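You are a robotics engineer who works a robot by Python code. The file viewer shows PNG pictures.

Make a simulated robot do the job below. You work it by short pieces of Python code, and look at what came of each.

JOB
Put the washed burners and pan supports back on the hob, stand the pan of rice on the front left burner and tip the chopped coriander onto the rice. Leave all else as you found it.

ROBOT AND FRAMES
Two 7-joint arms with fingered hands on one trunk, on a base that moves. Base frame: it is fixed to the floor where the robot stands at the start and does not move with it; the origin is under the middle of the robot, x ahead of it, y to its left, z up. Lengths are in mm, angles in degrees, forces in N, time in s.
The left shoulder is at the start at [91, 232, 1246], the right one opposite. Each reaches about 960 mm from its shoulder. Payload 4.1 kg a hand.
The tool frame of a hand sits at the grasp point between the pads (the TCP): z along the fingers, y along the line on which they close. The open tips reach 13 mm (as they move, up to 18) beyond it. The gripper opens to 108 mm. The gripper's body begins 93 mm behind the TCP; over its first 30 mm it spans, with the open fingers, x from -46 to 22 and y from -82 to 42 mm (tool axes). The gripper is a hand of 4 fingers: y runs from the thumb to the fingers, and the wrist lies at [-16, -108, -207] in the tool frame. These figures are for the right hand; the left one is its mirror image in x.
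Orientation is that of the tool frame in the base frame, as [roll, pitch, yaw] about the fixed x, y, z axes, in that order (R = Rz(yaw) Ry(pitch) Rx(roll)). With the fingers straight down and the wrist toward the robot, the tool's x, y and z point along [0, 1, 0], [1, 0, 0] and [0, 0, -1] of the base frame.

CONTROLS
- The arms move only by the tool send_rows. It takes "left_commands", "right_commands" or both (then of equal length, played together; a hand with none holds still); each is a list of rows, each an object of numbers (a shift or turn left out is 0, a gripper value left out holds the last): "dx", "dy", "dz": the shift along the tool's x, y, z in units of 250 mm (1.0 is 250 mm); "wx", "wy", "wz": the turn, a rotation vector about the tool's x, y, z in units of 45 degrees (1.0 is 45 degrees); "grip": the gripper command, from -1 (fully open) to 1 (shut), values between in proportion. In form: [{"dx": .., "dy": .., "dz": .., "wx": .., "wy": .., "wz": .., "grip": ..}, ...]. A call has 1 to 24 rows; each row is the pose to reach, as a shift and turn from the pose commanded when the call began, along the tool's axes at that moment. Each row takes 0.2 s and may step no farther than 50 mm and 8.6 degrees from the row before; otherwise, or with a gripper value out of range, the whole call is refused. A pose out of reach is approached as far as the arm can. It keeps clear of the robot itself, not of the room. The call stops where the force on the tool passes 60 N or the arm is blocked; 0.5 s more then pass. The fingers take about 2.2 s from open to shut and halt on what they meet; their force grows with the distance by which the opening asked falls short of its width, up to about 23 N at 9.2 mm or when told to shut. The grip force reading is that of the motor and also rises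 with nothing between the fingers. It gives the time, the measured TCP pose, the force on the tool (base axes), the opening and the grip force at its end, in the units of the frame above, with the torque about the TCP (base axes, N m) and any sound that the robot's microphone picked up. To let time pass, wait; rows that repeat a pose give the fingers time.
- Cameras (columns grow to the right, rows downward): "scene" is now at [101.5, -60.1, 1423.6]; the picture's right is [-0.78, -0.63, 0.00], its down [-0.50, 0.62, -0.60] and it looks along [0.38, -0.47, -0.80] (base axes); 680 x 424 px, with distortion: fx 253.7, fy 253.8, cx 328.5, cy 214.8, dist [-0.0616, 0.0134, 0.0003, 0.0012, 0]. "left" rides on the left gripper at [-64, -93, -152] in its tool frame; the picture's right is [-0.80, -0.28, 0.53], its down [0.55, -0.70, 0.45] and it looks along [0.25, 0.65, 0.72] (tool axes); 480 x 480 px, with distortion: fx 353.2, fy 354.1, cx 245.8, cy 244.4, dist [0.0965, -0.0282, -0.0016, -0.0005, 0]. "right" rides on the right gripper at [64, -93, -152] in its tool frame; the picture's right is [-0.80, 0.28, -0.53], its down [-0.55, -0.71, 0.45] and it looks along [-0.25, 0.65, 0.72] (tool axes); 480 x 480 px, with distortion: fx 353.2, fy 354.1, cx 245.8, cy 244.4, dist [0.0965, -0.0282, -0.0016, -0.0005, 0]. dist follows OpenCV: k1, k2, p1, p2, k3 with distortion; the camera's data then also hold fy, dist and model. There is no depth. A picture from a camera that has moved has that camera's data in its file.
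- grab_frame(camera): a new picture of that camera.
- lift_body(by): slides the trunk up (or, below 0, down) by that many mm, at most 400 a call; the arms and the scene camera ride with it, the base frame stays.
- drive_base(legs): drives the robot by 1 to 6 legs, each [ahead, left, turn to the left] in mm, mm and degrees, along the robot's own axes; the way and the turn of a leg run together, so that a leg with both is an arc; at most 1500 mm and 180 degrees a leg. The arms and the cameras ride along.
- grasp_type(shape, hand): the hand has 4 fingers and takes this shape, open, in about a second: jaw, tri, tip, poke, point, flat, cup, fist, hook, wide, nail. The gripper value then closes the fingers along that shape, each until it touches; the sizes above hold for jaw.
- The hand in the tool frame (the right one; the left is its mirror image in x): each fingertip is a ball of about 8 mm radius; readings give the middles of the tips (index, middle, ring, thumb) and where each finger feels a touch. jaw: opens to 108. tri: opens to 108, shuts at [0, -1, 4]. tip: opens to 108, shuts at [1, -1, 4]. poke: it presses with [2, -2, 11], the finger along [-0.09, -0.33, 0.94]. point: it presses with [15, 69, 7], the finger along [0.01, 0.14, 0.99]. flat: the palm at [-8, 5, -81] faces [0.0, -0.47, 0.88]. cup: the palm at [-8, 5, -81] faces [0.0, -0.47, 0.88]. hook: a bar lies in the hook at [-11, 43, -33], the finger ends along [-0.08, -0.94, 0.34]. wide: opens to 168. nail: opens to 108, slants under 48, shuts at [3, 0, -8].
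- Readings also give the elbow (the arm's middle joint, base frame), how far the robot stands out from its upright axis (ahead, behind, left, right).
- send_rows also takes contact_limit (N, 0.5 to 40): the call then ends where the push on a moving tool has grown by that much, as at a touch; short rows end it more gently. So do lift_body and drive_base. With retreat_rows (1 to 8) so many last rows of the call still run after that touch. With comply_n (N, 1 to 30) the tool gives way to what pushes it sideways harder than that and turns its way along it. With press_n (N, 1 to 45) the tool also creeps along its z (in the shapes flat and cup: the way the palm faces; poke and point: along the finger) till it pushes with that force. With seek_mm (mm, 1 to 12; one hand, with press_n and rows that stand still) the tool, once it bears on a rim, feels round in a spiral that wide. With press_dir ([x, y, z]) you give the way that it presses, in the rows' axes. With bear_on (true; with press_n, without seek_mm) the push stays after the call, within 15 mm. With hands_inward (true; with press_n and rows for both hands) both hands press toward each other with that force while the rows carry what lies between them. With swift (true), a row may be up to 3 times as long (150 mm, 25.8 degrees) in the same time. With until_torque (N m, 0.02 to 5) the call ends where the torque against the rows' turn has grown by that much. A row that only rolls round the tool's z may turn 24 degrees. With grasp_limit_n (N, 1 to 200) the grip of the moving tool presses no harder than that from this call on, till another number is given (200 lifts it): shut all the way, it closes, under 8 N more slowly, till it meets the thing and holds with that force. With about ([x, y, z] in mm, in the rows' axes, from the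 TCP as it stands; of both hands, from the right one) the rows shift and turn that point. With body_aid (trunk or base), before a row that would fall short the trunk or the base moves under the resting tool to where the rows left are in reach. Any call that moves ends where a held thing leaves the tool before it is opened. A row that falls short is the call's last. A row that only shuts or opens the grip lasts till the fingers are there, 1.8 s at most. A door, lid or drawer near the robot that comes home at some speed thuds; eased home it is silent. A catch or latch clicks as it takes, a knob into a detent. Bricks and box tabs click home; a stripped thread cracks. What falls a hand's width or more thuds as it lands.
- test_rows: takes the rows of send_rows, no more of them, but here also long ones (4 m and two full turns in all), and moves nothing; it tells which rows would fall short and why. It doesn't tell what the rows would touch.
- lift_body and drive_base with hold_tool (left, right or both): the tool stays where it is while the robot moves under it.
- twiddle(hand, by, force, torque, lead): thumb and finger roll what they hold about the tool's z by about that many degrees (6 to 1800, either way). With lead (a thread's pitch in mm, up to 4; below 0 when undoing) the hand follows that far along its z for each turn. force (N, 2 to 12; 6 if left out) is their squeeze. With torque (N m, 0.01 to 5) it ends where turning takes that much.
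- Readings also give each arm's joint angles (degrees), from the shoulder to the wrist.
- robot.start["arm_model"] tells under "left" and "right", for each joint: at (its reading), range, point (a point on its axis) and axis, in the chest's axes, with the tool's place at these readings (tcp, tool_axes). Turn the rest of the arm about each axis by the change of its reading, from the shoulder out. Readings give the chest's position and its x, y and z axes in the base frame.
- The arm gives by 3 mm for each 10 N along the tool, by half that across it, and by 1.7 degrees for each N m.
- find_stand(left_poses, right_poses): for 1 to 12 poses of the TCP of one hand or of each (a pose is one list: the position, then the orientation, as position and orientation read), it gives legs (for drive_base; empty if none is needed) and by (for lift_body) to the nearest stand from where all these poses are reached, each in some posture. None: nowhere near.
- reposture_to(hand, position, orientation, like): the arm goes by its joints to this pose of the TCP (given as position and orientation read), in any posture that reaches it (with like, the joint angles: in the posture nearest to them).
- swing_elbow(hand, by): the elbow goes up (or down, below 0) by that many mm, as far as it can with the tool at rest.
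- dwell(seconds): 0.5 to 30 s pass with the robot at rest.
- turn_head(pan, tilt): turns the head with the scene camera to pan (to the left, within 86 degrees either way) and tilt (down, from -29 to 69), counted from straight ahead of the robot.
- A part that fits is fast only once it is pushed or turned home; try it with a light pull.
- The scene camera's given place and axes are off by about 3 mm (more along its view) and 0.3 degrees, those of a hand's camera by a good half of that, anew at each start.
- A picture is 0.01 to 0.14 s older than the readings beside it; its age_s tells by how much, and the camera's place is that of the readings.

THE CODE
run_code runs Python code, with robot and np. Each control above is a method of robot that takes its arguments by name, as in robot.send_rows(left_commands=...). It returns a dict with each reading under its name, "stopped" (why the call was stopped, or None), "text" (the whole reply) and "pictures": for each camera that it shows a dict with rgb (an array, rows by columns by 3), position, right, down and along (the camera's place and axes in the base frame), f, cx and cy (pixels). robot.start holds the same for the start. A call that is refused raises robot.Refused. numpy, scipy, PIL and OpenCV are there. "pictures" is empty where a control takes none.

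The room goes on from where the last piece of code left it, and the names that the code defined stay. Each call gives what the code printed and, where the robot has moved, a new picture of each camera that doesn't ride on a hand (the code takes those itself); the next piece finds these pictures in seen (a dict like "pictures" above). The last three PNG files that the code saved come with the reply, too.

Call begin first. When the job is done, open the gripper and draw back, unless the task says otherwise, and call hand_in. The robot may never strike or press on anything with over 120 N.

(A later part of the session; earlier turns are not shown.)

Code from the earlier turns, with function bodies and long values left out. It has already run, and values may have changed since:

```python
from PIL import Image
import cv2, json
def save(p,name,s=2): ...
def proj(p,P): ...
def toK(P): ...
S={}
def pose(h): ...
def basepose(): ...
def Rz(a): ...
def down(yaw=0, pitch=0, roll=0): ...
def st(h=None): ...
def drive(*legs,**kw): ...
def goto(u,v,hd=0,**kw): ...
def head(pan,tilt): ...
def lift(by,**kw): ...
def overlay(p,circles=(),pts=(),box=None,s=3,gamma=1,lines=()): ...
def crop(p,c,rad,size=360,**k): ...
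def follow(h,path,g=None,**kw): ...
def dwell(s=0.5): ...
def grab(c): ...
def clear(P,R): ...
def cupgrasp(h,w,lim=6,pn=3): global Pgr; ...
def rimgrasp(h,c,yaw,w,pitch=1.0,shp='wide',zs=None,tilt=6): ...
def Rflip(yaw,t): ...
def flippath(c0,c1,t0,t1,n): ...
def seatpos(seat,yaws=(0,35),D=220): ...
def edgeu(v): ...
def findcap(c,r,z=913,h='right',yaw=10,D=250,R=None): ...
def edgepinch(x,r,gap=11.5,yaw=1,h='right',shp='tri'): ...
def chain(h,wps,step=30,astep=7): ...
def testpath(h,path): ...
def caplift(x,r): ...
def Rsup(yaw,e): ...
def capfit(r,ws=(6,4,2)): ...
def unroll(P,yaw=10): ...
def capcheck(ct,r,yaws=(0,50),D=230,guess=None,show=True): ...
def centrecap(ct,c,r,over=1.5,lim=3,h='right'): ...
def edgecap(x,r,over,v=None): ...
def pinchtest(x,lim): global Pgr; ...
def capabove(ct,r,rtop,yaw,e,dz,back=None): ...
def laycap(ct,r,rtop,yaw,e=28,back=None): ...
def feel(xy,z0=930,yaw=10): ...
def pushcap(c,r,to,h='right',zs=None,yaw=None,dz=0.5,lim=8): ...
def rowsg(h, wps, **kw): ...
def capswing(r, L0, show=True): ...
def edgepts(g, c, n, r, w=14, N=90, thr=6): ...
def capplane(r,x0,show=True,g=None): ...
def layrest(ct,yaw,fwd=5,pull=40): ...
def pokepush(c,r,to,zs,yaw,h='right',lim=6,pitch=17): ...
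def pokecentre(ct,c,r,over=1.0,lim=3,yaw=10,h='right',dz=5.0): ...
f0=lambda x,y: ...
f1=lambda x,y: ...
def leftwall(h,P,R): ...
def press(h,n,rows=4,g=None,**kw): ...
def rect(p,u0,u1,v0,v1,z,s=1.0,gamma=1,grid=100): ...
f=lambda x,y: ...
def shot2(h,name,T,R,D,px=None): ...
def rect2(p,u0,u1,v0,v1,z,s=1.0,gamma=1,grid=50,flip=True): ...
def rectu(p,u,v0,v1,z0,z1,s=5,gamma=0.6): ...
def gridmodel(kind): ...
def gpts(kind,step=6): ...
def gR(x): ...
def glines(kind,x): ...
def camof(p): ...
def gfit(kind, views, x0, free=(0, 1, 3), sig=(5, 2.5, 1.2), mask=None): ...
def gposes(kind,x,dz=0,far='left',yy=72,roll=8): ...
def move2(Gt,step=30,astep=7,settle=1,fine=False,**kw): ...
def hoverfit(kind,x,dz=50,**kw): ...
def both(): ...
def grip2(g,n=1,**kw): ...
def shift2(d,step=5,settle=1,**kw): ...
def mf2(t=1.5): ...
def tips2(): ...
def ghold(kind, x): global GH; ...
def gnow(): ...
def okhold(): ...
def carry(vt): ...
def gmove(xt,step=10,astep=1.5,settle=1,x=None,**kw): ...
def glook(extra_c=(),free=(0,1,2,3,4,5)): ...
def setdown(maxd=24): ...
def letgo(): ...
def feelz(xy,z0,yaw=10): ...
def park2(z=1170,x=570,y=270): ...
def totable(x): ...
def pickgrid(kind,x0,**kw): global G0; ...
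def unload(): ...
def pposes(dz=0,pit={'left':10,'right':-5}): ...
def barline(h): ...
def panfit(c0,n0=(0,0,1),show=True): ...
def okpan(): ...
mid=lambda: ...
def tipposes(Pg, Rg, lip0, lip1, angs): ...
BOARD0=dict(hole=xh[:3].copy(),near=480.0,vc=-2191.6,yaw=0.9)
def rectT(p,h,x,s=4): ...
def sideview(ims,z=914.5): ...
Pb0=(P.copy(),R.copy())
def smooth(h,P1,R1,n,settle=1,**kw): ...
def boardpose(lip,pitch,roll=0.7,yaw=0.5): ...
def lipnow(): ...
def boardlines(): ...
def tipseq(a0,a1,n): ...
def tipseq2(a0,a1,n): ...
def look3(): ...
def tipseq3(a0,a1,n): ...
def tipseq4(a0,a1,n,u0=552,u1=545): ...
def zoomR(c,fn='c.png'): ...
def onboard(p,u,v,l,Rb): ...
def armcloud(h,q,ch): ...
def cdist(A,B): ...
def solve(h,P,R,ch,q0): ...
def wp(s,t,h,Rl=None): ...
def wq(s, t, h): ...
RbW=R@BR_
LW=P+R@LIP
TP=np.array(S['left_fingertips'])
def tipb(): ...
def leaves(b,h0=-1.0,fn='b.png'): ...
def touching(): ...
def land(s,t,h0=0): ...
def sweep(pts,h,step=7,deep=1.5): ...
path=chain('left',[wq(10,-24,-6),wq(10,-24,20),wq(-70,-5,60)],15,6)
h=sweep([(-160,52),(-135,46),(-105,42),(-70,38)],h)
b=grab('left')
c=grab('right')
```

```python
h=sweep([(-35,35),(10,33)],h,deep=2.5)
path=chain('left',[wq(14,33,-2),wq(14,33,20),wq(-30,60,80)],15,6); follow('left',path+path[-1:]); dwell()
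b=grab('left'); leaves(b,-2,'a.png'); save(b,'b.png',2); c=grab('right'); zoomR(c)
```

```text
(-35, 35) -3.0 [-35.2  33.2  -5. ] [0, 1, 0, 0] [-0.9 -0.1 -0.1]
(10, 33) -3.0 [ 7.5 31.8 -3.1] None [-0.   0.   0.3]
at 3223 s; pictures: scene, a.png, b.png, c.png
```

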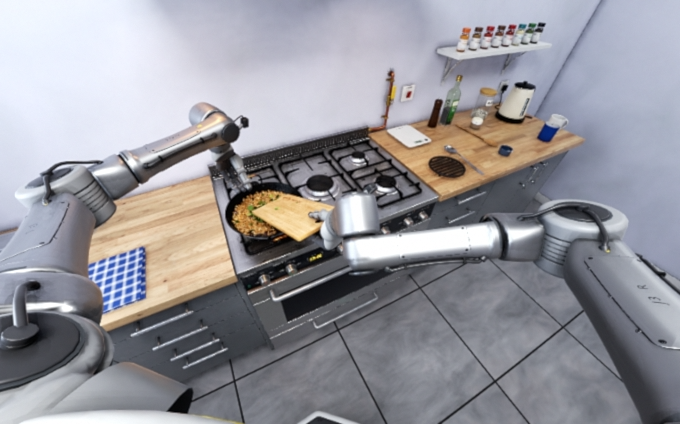

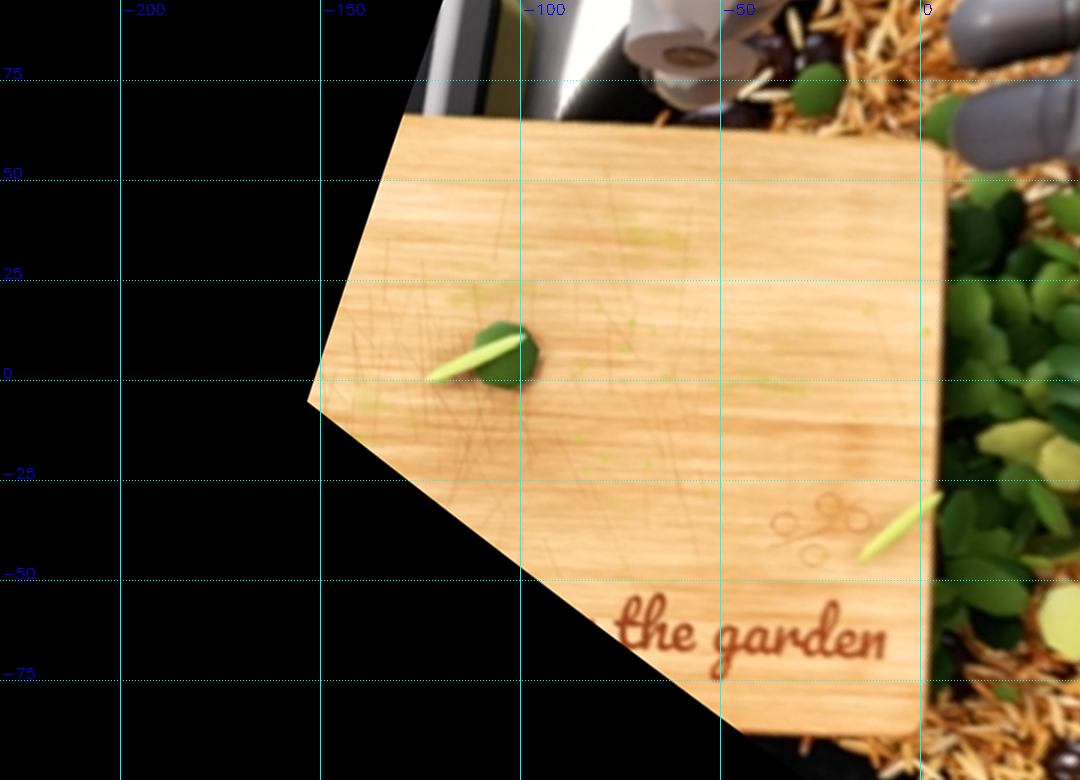

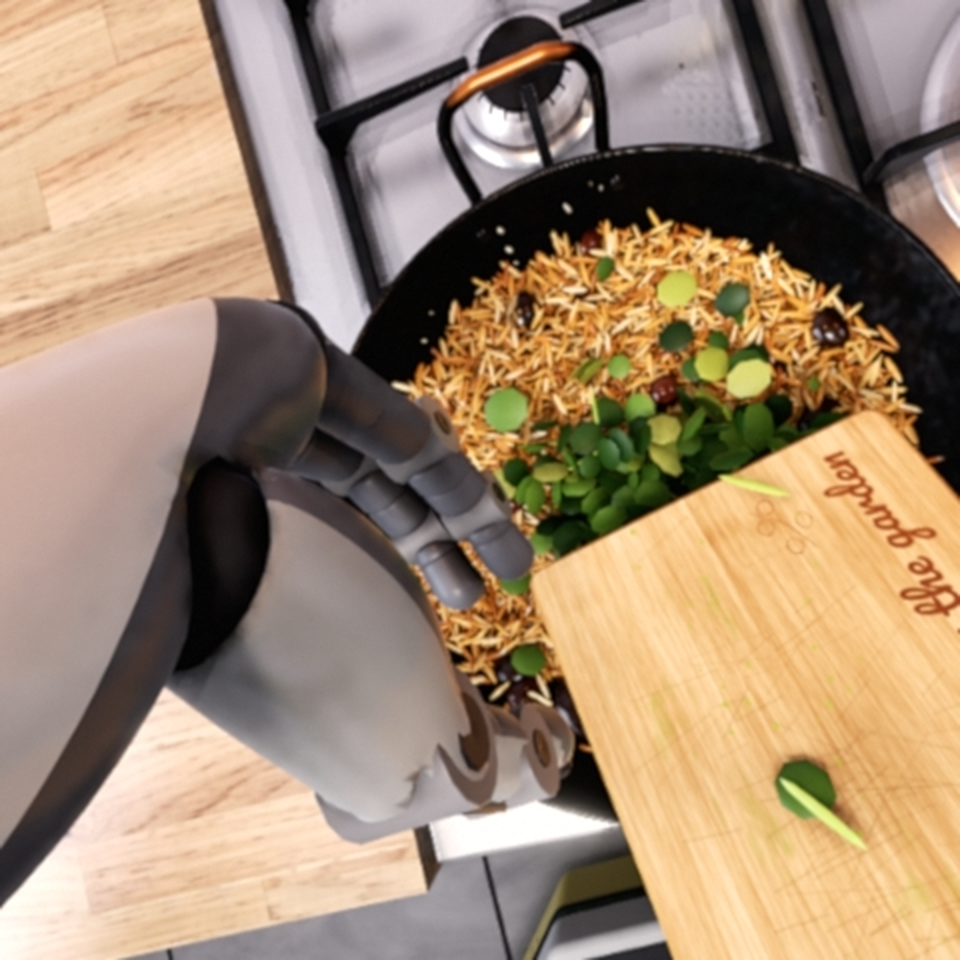

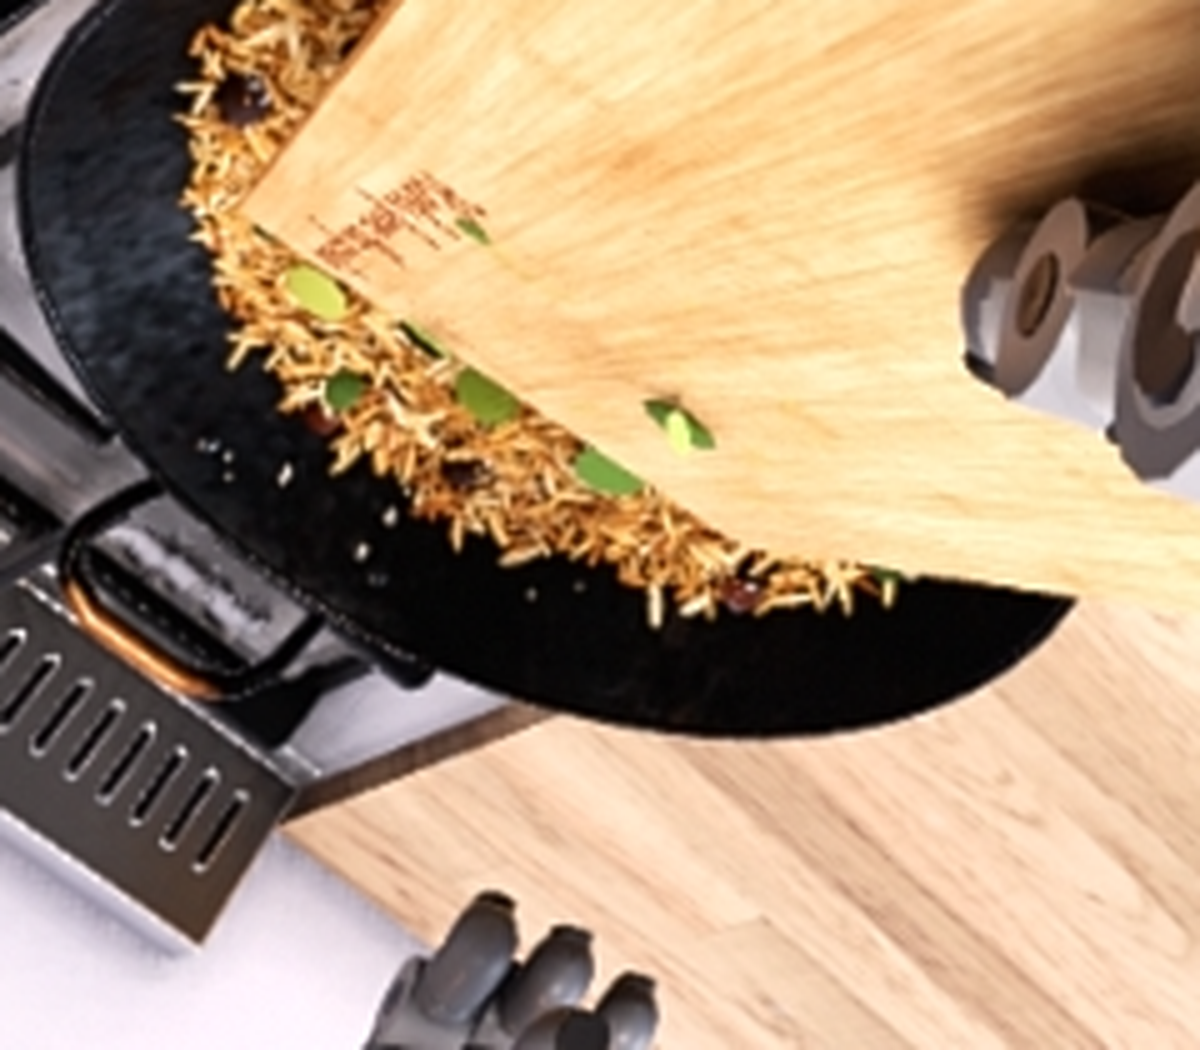

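```python
h=land(-138,2,-1)
h=sweep([(-105,2),(-70,1),(-35,0),(14,-1)],h)
path=chain('left',[wq(17,-1,-2),wq(17,-1,20),wq(-70,10,70)],15,6); follow('left',path+path[-1:]); dwell()
b=grab('left'); leaves(b,-2,'a.png')
h=land(-162,-50,-3)
h=sweep([(-130,-50),(-95,-48),(-60,-45)],h,deep=1.0)
b=grab('left'); leaves(b,-5,'b.png'); c=grab('right'); zoomR(c)
```

```text
land -3.5 [-1.7 -2.6 -0.4  5.3] [False, True, False, False]
(-105, 2) -5.0 [-107.1   -0.5   -6. ] [0, 1, 0, 0] [0.4 0.  1.3]
(-70, 1) -5.0 [-70.9  -0.8  -6.2] [0, 1, 0, 0] [ 0.5 -0.   0.9]
(-35, 0) -5.0 [-38.   -0.8  -6.1] None [ 0.4  0.9 -0.5]
(14, -1) -6.5 [13.9 -1.5 -6.1] None [-0.1  0.6  0.1]
land -7.0 [-6.7 -7.3 -5.4  0.7] [False, True, False, False]
(-130, -50) -8.0 [-128.7  -50.7   -7.5] [0, 1, 0, 0] [-0.9  0.6 -0.1]
(-95, -48) -8.0 [-96.5 -47.2 -10.3] [0, 1, 0, 0] [-0.1 -0.4  0.1]
(-60, -45) -8.0 [-61.  -47.3  -8.2] [0, 1, 0, 0] [0.4 0.2 0.2]
at 3251 s; pictures: scene, a.png, b.png, c.png
```

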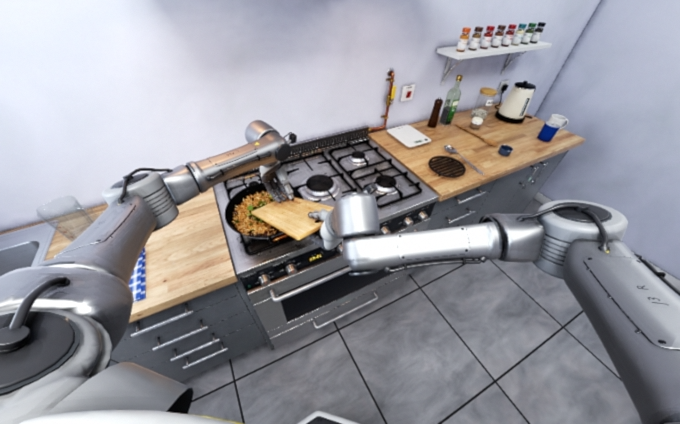

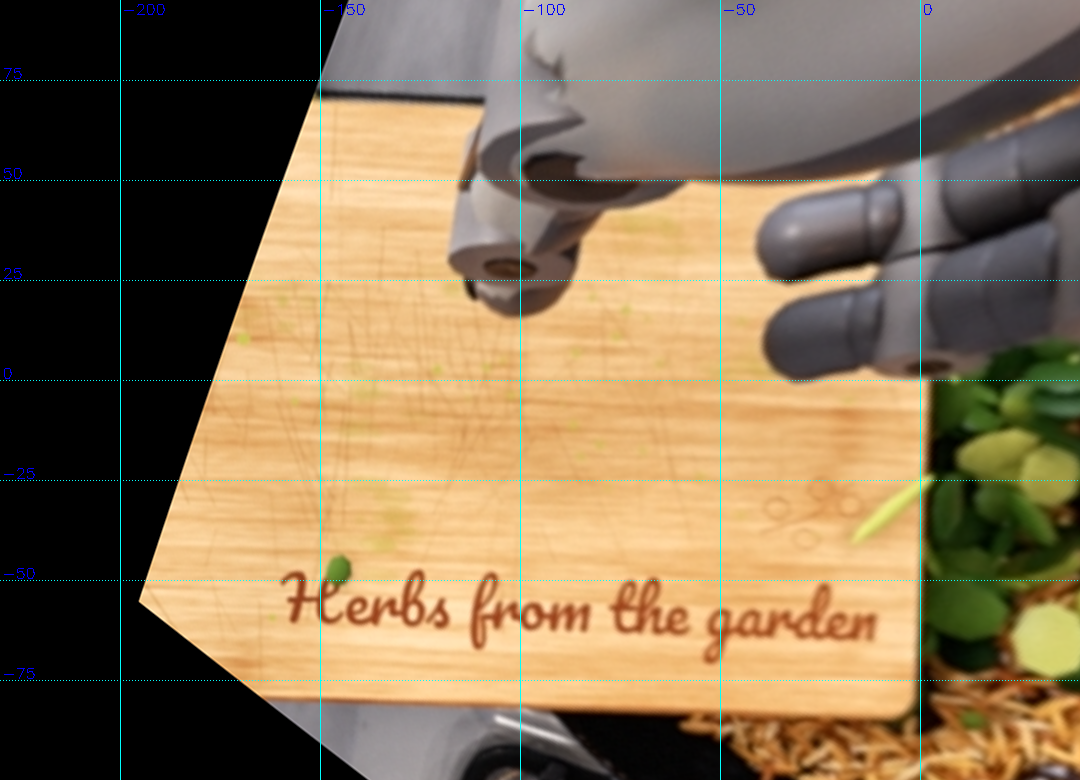

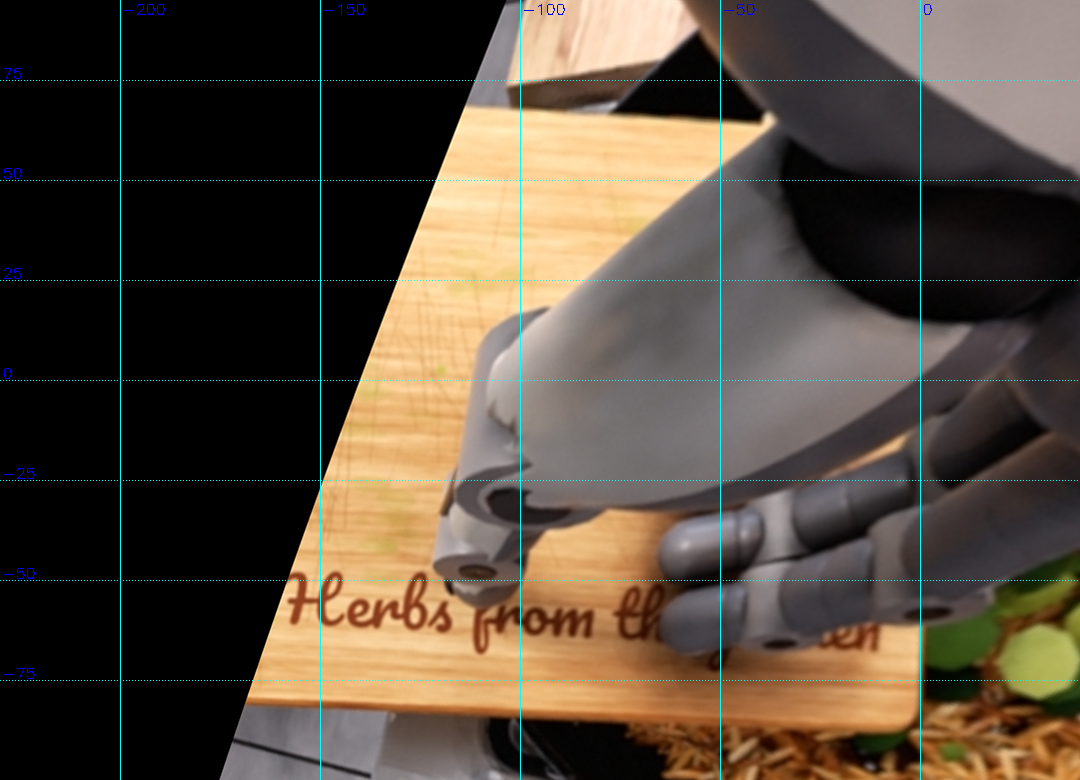

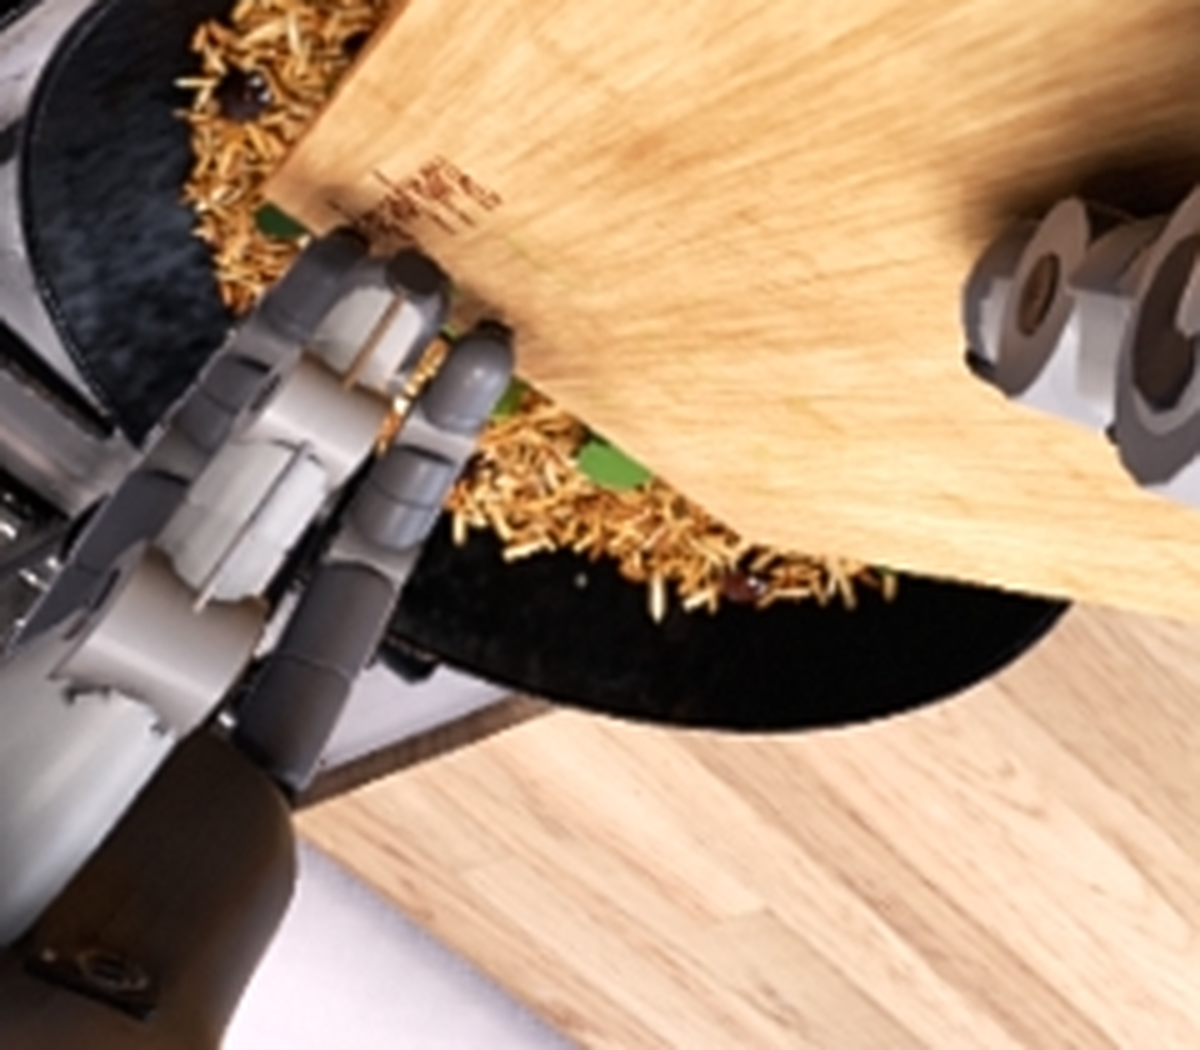

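```python
h=sweep([(-30,-39),(14,-34)],h,deep=2.0)
path=chain('left',[wq(17,-34,-5),wq(17,-34,20),wq(-30,60,80)],15,6); follow('left',path+path[-1:]); dwell()
b=grab('left'); leaves(b,-3,'a.png'); save(b,'b.png',2); c=grab('right'); save(c,'c.png',2)
```

```text
(-30, -39) -9.0 [-31.4 -38.1 -10.3] [0, 1, 0, 0] [0.5 0.4 0.4]
(14, -34) -9.0 [ 14.7 -33.3  -9. ] None [-0.2 -0.3  0.8]
at 3259 s; pictures: scene, a.png, b.png, c.png
```

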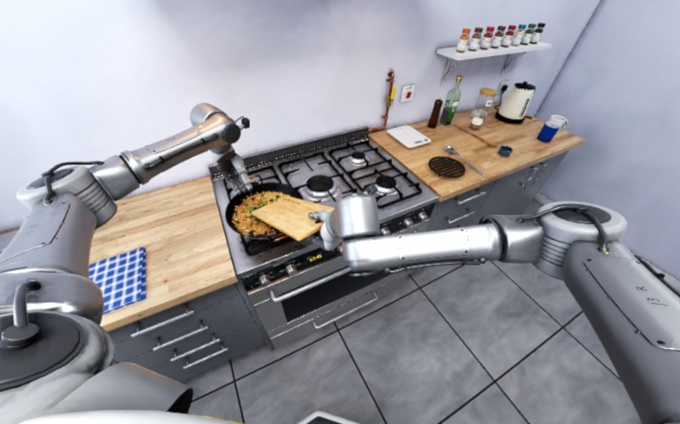

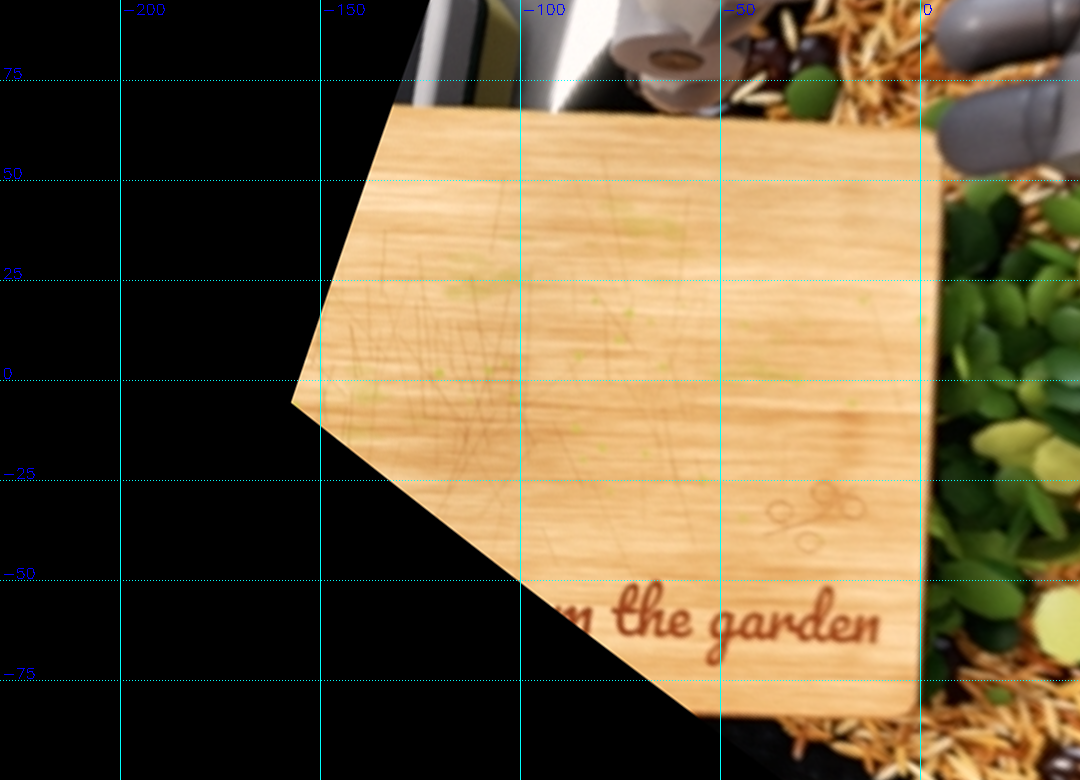

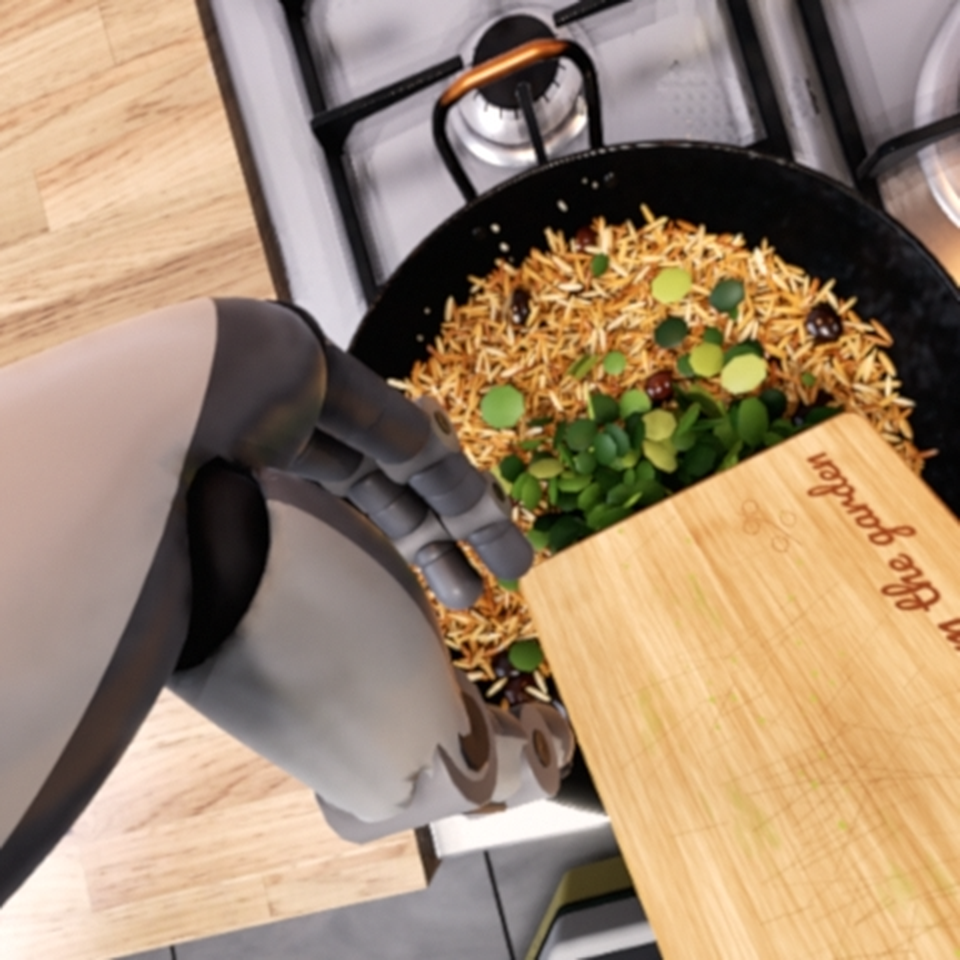

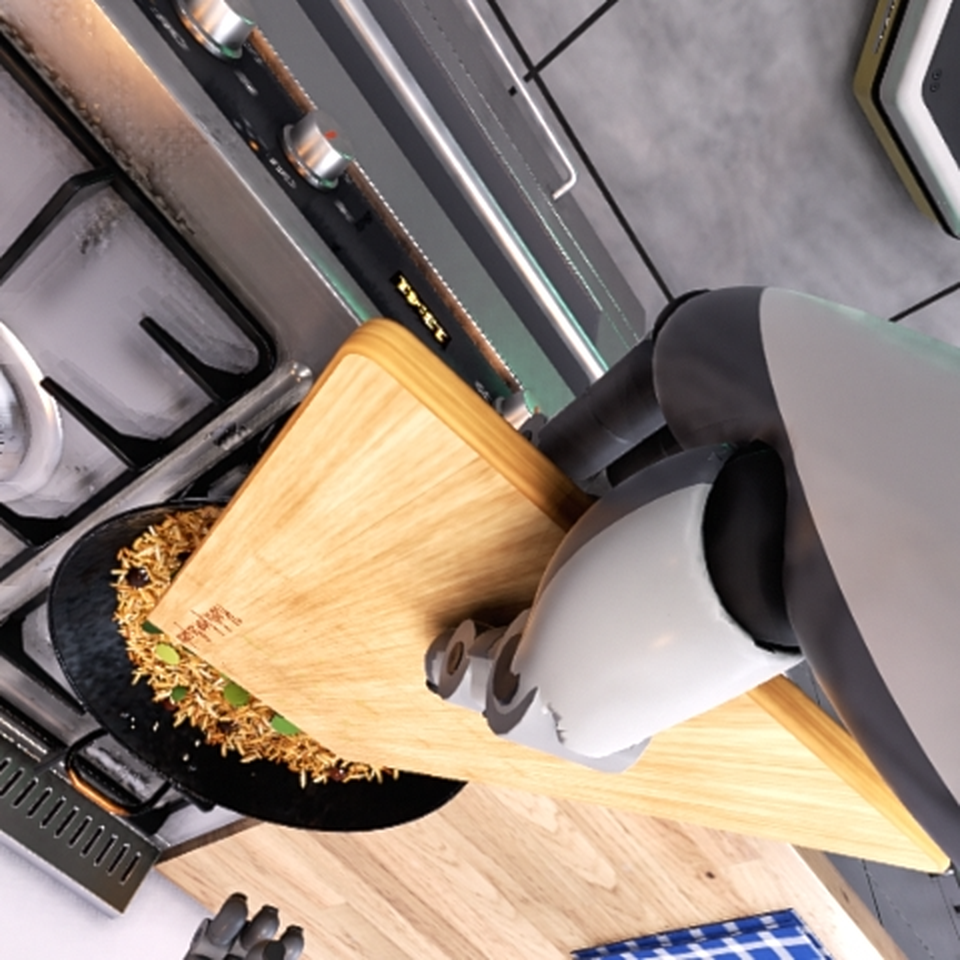

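```python
path=chain('left',[wq(-20,120,130),([470,-830,1200],down(-25,5))],30,6); print(testpath('left',path)); follow('left',path+path[-1:])
l0=lipnow(); L1=np.array([545,-1060,1085.])
p=[boardpose(l0+(L1-l0)*min(1,s*1.5),27-25*s,-1,15-14.5*s) for s in np.linspace(0,1,17)[1:]]
ok=testpath('right',p); print(ok); 
if ok: follow('right',p+p[-1:])
st(); print(lipnow()); print(BOARD0,Pb0)
```

```text
True
True
left P [ 469.9 -831.1 1202.2] z [0.08, -0.03, -1.0] y [0.91, -0.42, 0.08] F [0.7 0.9 0.1] w 35.2 gf 0.1 q [15, 104, -40, 126, 39, -42, 81] elb [203, -486, 1519]
right P [  237.9 -1070.1  1090.9] z [0.99, 0.02, 0.16] y [0.16, -0.08, -0.98] F [ 0.2  0.2 -2.9] w 7.1 gf 22.7 q [47, 16, -94, 104, -20, -65, -99] elb [-177, -1326, 1178]
base [-279.6 -880.2  -39.9] chest z 1434.9 out [600.0, 289.0, 694.0, 336.0] t 3267.0
[  544.6 -1061.9  1082.7]
{'hole': array([  507.5, -2193.7,   918.5]), 'near': 480.0, 'vc': -2191.6, 'yaw': 0.9} (array([  372.7, -2200.5,   916.2]), array([[ 0. ,  0.1,  1. ],
       [-1. , -0. ,  0. ],
       [ 0. , -1. ,  0.1]]))
at 3267 s; pictures: scene
```

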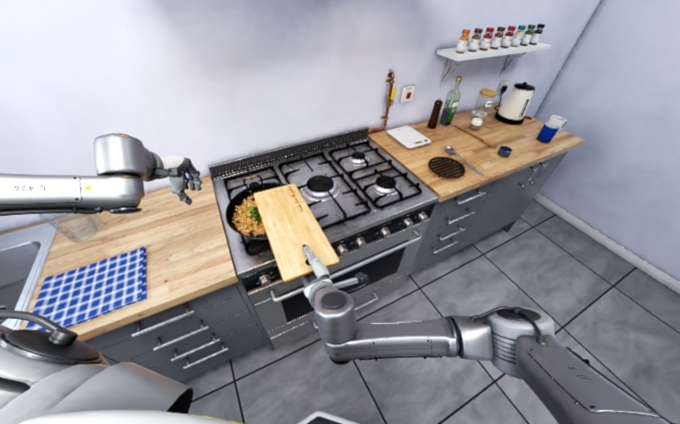

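```python
r=goto(-450,-880,-40,hold_tool='right'); print(r['stopped'])
r=drive([0,0,40],hold_tool='right'); print(r['stopped']); st(); print(lipnow())
b=basepose()
path=chain('left',[([b[0]+600,b[1]+330,1230],down(-20,5))],35,7); 
if testpath('left',path): follow('left',path+path[-1:])
head(-20,42); st()
```

```text
None
None
left P [  93.9 -364.3 1202. ] z [0.08, 0.02, -1.0] y [0.96, 0.26, 0.08] F [-0.4  0.5 -0.2] w 35.2 gf 0.1 q [15, 105, -40, 126, 38, -42, 81] elb [-332, -271, 1522]
right P [  239.1 -1072.8  1093.6] z [0.99, 0.02, 0.16] y [0.16, -0.07, -0.98] F [ 0.7  0.8 -3.9] w 6.8 gf 22.6 q [39, 45, -76, 106, -17, -67, -87] elb [-142, -1344, 1226]
base [-450.  -879.8   -0.5] chest z 1434.9 out [705.0, 289.0, 692.0, 529.0] t 3278.5
[  545.8 -1064.5  1086.5]
left P [ 150.3 -550.3 1229.3] z [0.08, -0.03, -1.0] y [0.94, -0.34, 0.09] F [-0.5 -0.4  0.2] w 35.2 gf 0.0 q [38, 84, -43, 128, 57, -51, 44] elb [-240, -279, 1429]
right P [  239.2 -1073.2  1093.5] z [0.99, 0.02, 0.16] y [0.16, -0.07, -0.98] F [ 0.1  0.5 -3.5] w 6.6 gf 22.8 q [39, 45, -76, 106, -17, -67, -87] elb [-142, -1344, 1226]
base [-450.  -879.8   -0.5] chest z 1435.2 out [705.0, 289.0, 675.0, 529.0] t 3282.6
at 3283 s; pictures: scene
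```

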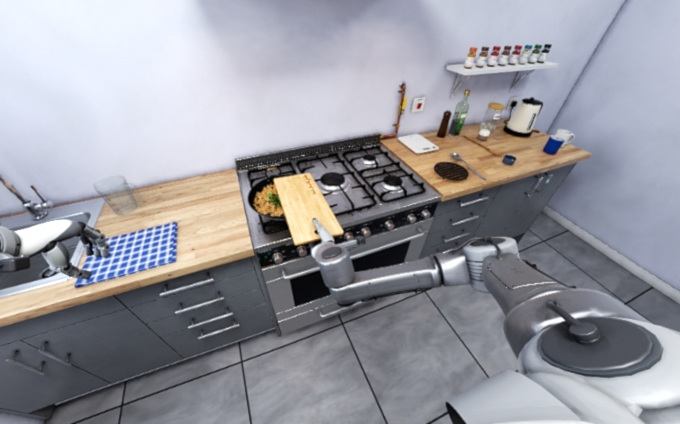

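```python
r=goto(-450,-1500,0); print(r['stopped'])
r=goto(-383,-1963,0); print(r['stopped']); st(); print(lipnow())
head(-15,45); a=grab('scene'); save(a,'a.png',2)
```

```text
None
None
left P [  209.3 -1628.1  1230.9] z [0.09, -0.03, -1.0] y [0.94, -0.34, 0.09] F [-0.5 -0.5 -1.2] w 35.2 gf 0.1 q [38, 84, -43, 128, 57, -51, 44] elb [-183, -1362, 1431]
right P [  299.8 -2150.2  1093.1] z [0.99, 0.03, 0.16] y [0.16, -0.07, -0.98] F [ 0.1  0.8 -3.3] w 6.8 gf 23.0 q [39, 45, -76, 106, -17, -67, -87] elb [-76, -2426, 1229]
base [ -390.9 -1963.7     0.1] chest z 1434.9 out [705.0, 289.0, 675.0, 529.0] t 3290.5
[  606.4 -2140.3  1086. ]
at 3292 s; pictures: scene, a.png
```

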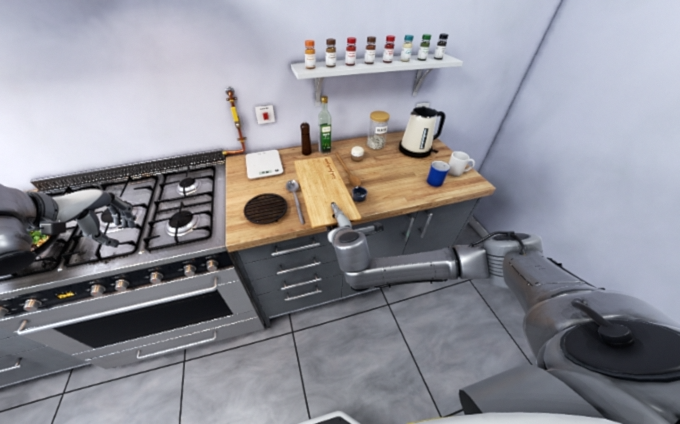

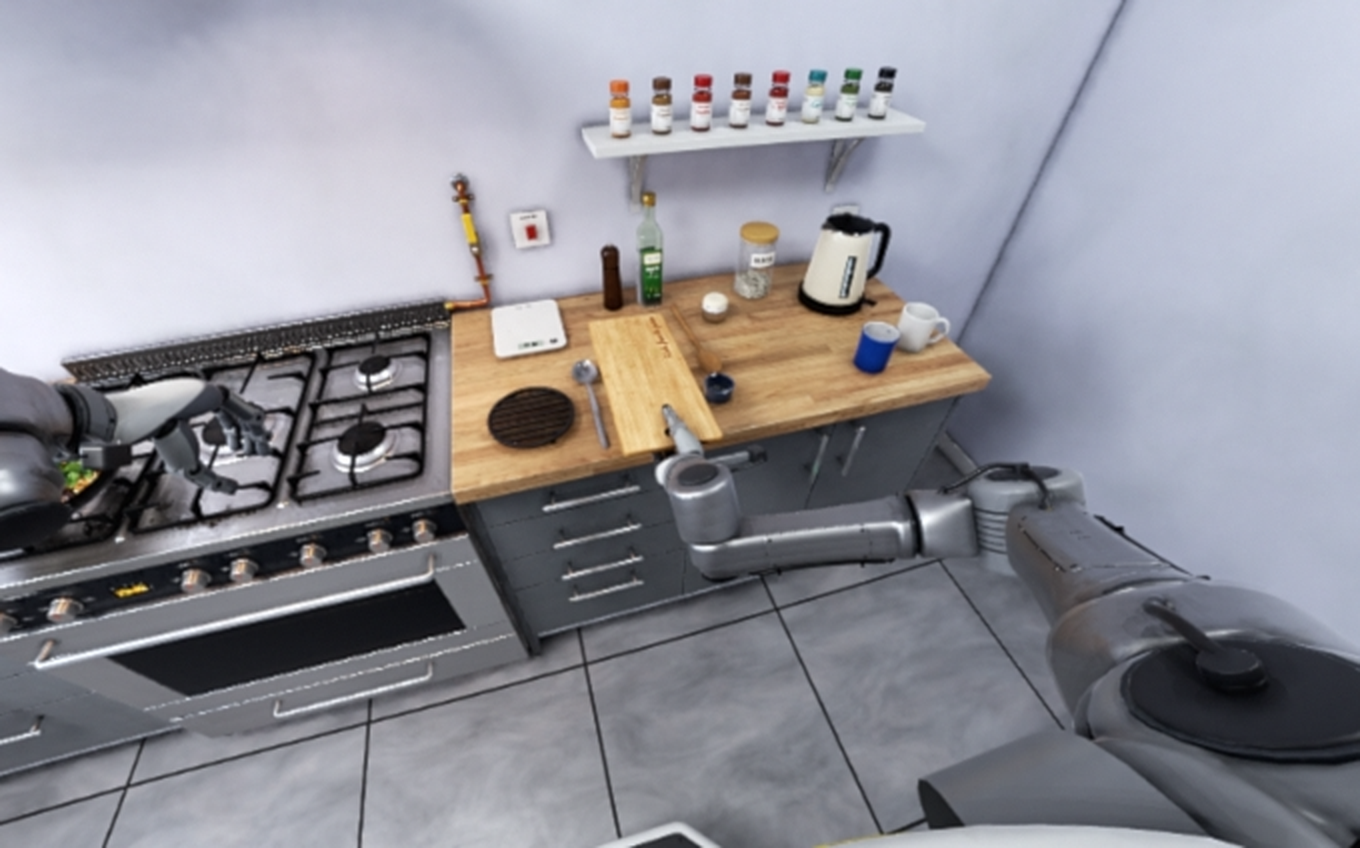

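```python
r=lift(-95); print(r['stopped'],lipnow())
Pt,Rt=boardpose([677,-2182,955],0.0,-2.5,2.2); print(Pt,Rt[:,2],Rt[:,1])
path=chain('right',[(Pt+[0,0,30],Rt),(Pt,Rt)],15,4); ok=testpath('right',path); print(ok)
if ok: follow('right',path+path[-1:]); dwell()
st()
a=grab('scene'); c=grab('right')
def B0lines(z=919):
    Q=Rz(0.9); o=np.array([480,-2191.6,z]); return [[o+Q@np.array(q,float) for q in ([0,75,0],[0,-75,0],[382,-75,0],[382,75,0],[0,75,0])]]
crop(a,[560,-2195,930],330,size=1000,lines=B0lines()+boardlines()).save('a.png'); overlay(c,s=2,lines=B0lines()).save('c.png')
```

```text
None [  607.3 -2140.9   991.6]
[  370.7 -2200.9   951.2] [1.  0.1 0.2] [ 0.2 -0.1 -1. ]
True
left P [  209.9 -1627.8  1135.7] z [0.09, -0.03, -1.0] y [0.94, -0.34, 0.09] F [ 0.9  0.2 -0.2] w 35.2 gf 0.1 q [38, 84, -44, 128, 56, -51, 44] elb [-183, -1362, 1337]
right P [  369.9 -2200.9   952.7] z [0.98, 0.06, 0.19] y [0.2, -0.09, -0.98] F [ 0.3 -0.2 -3.1] w 6.7 gf 23.1 q [39, 44, -75, 85, -23, -48, -81] elb [-73, -2418, 1134]
base [ -390.9 -1963.6     0.1] chest z 1342.1 out [775.0, 289.0, 674.0, 526.0] t 3296.9
at 3297 s; pictures: scene, a.png, c.png
```

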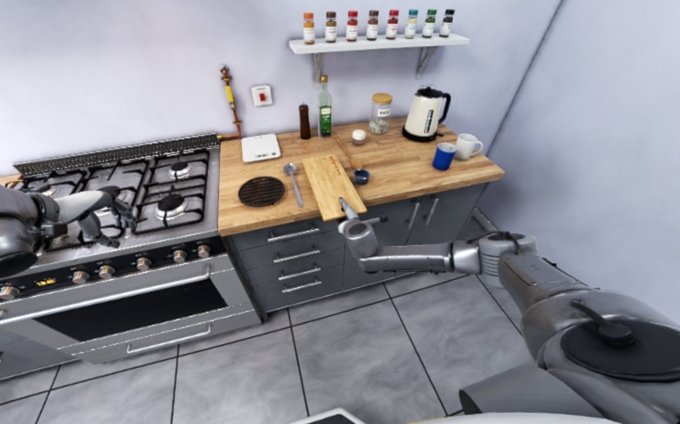

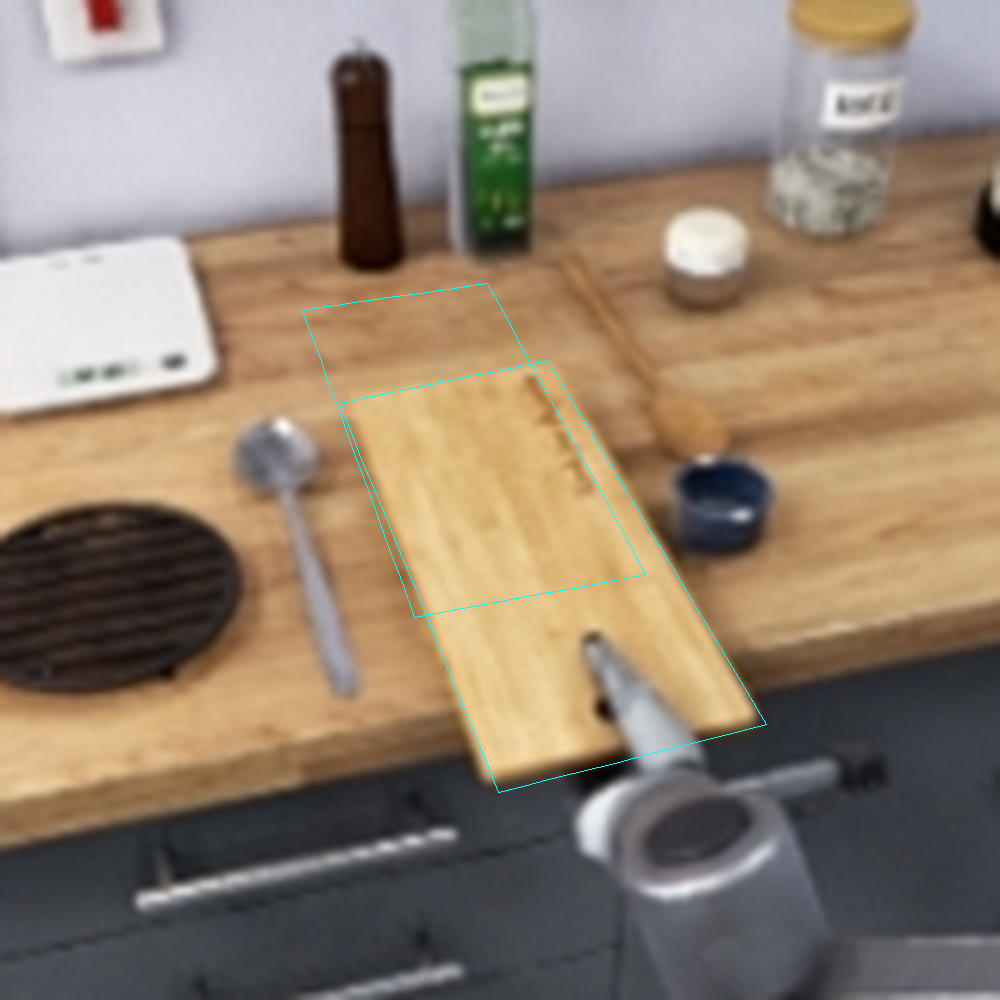

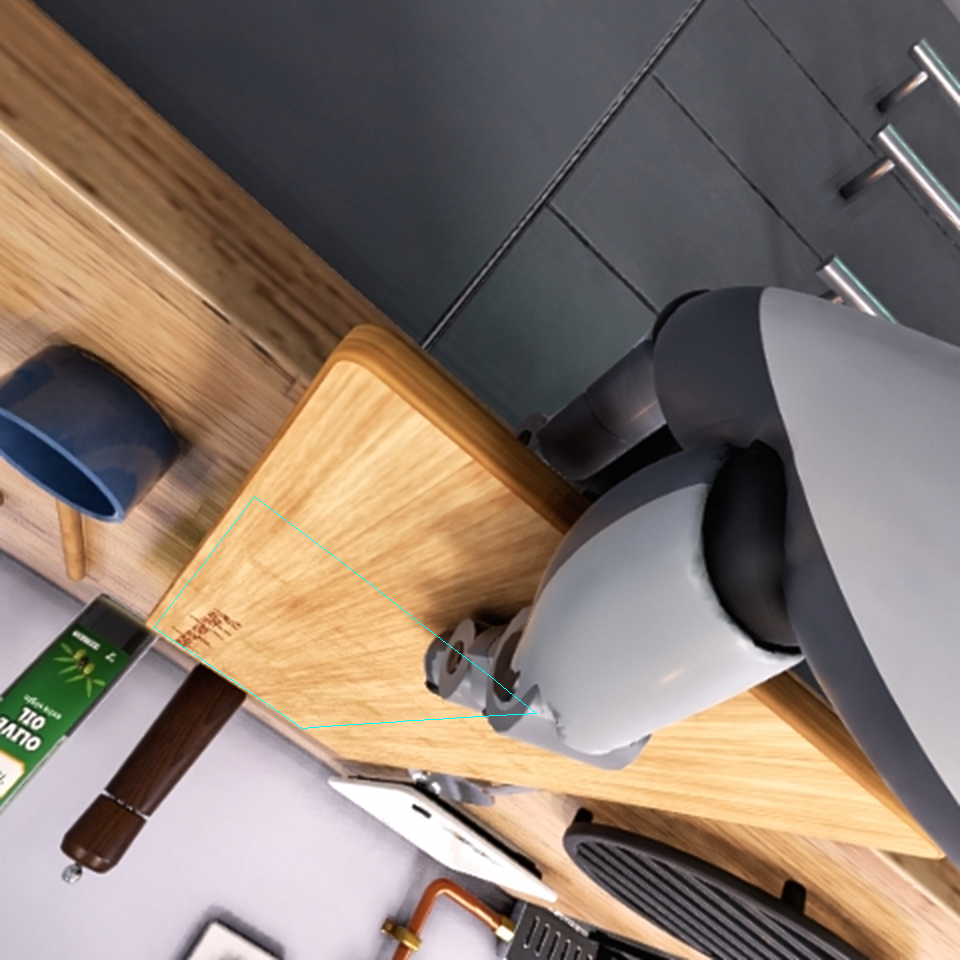

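```python
Pt,Rt=boardpose([677,-2183,926],0.8,-2.0,2.2)
path=chain('right',[(Pt,Rt)],6,2); r=follow('right',path+path[-1:],contact_limit=4); dwell(); st('right'); print(r['stopped'])
for z in (923,920,918):
    P,R=pose('right'); 
    Rt2=boardpose([677,-2183,926],{923:1.0,920:1.5,918:2.0}[z],-1.5,2.2)[1]
    r=follow('right',[(np.array([370.5,-2201,z]),Rt2)]*2,contact_limit=5); dwell(); st('right'); print(r['stopped'],S['right_touch'])
    if toK(S['right_contact_force'])[2]>1.5: break
a=grab('scene'); c=grab('right'); crop(a,[560,-2195,930],330,size=1000,lines=B0lines()).save('a.png'); save(c,'c.png',2)
```

```text
right P [  370.7 -2200.4   925.6] z [0.98, 0.06, 0.19] y [0.19, -0.09, -0.98] F [ 1.2  0.3 -4.4] w 6.7 gf 23.4 q [38, 42, -75, 80, -26, -46, -78] elb [-77, -2410, 1117]
None
right P [  370.7 -2200.6   924. ] z [0.98, 0.06, 0.18] y [0.18, -0.07, -0.98] F [-0.4 -0.1 -2.5] w 5.7 gf 23.5 q [38, 42, -75, 80, -26, -45, -78] elb [-76, -2412, 1116]
None [[9.6, 5.5, 5.1], [-9.7, 5.1, 4.2], [-26.4, 1.7, -0.3], [0.4, -3.7, 1.0]]
right P [  370.8 -2202.    920.4] z [0.98, 0.06, 0.17] y [0.18, -0.07, -0.98] F [-0.8 -0.4 -2.2] w 5.6 gf 23.2 q [38, 42, -75, 80, -25, -45, -78] elb [-72, -2410, 1118]
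None [[9.8, 6.3, 4.9], [-9.9, 4.1, 3.8], [-25.4, 2.1, 0.0], [1.0, -4.1, 2.0]]
right P [  371.8 -2201.2   917.8] z [0.99, 0.05, 0.16] y [0.16, -0.07, -0.98] F [-0.2 -0.  -2.3] w 5.3 gf 23.3 q [38, 41, -76, 80, -24, -45, -79] elb [-77, -2409, 1117]
None [[10.1, 5.7, 4.6], [-9.9, 3.9, 3.6], [-26.7, 2.6, -0.6], [1.0, -4.1, 2.0]]
at 3303 s; pictures: scene, a.png, c.png
```

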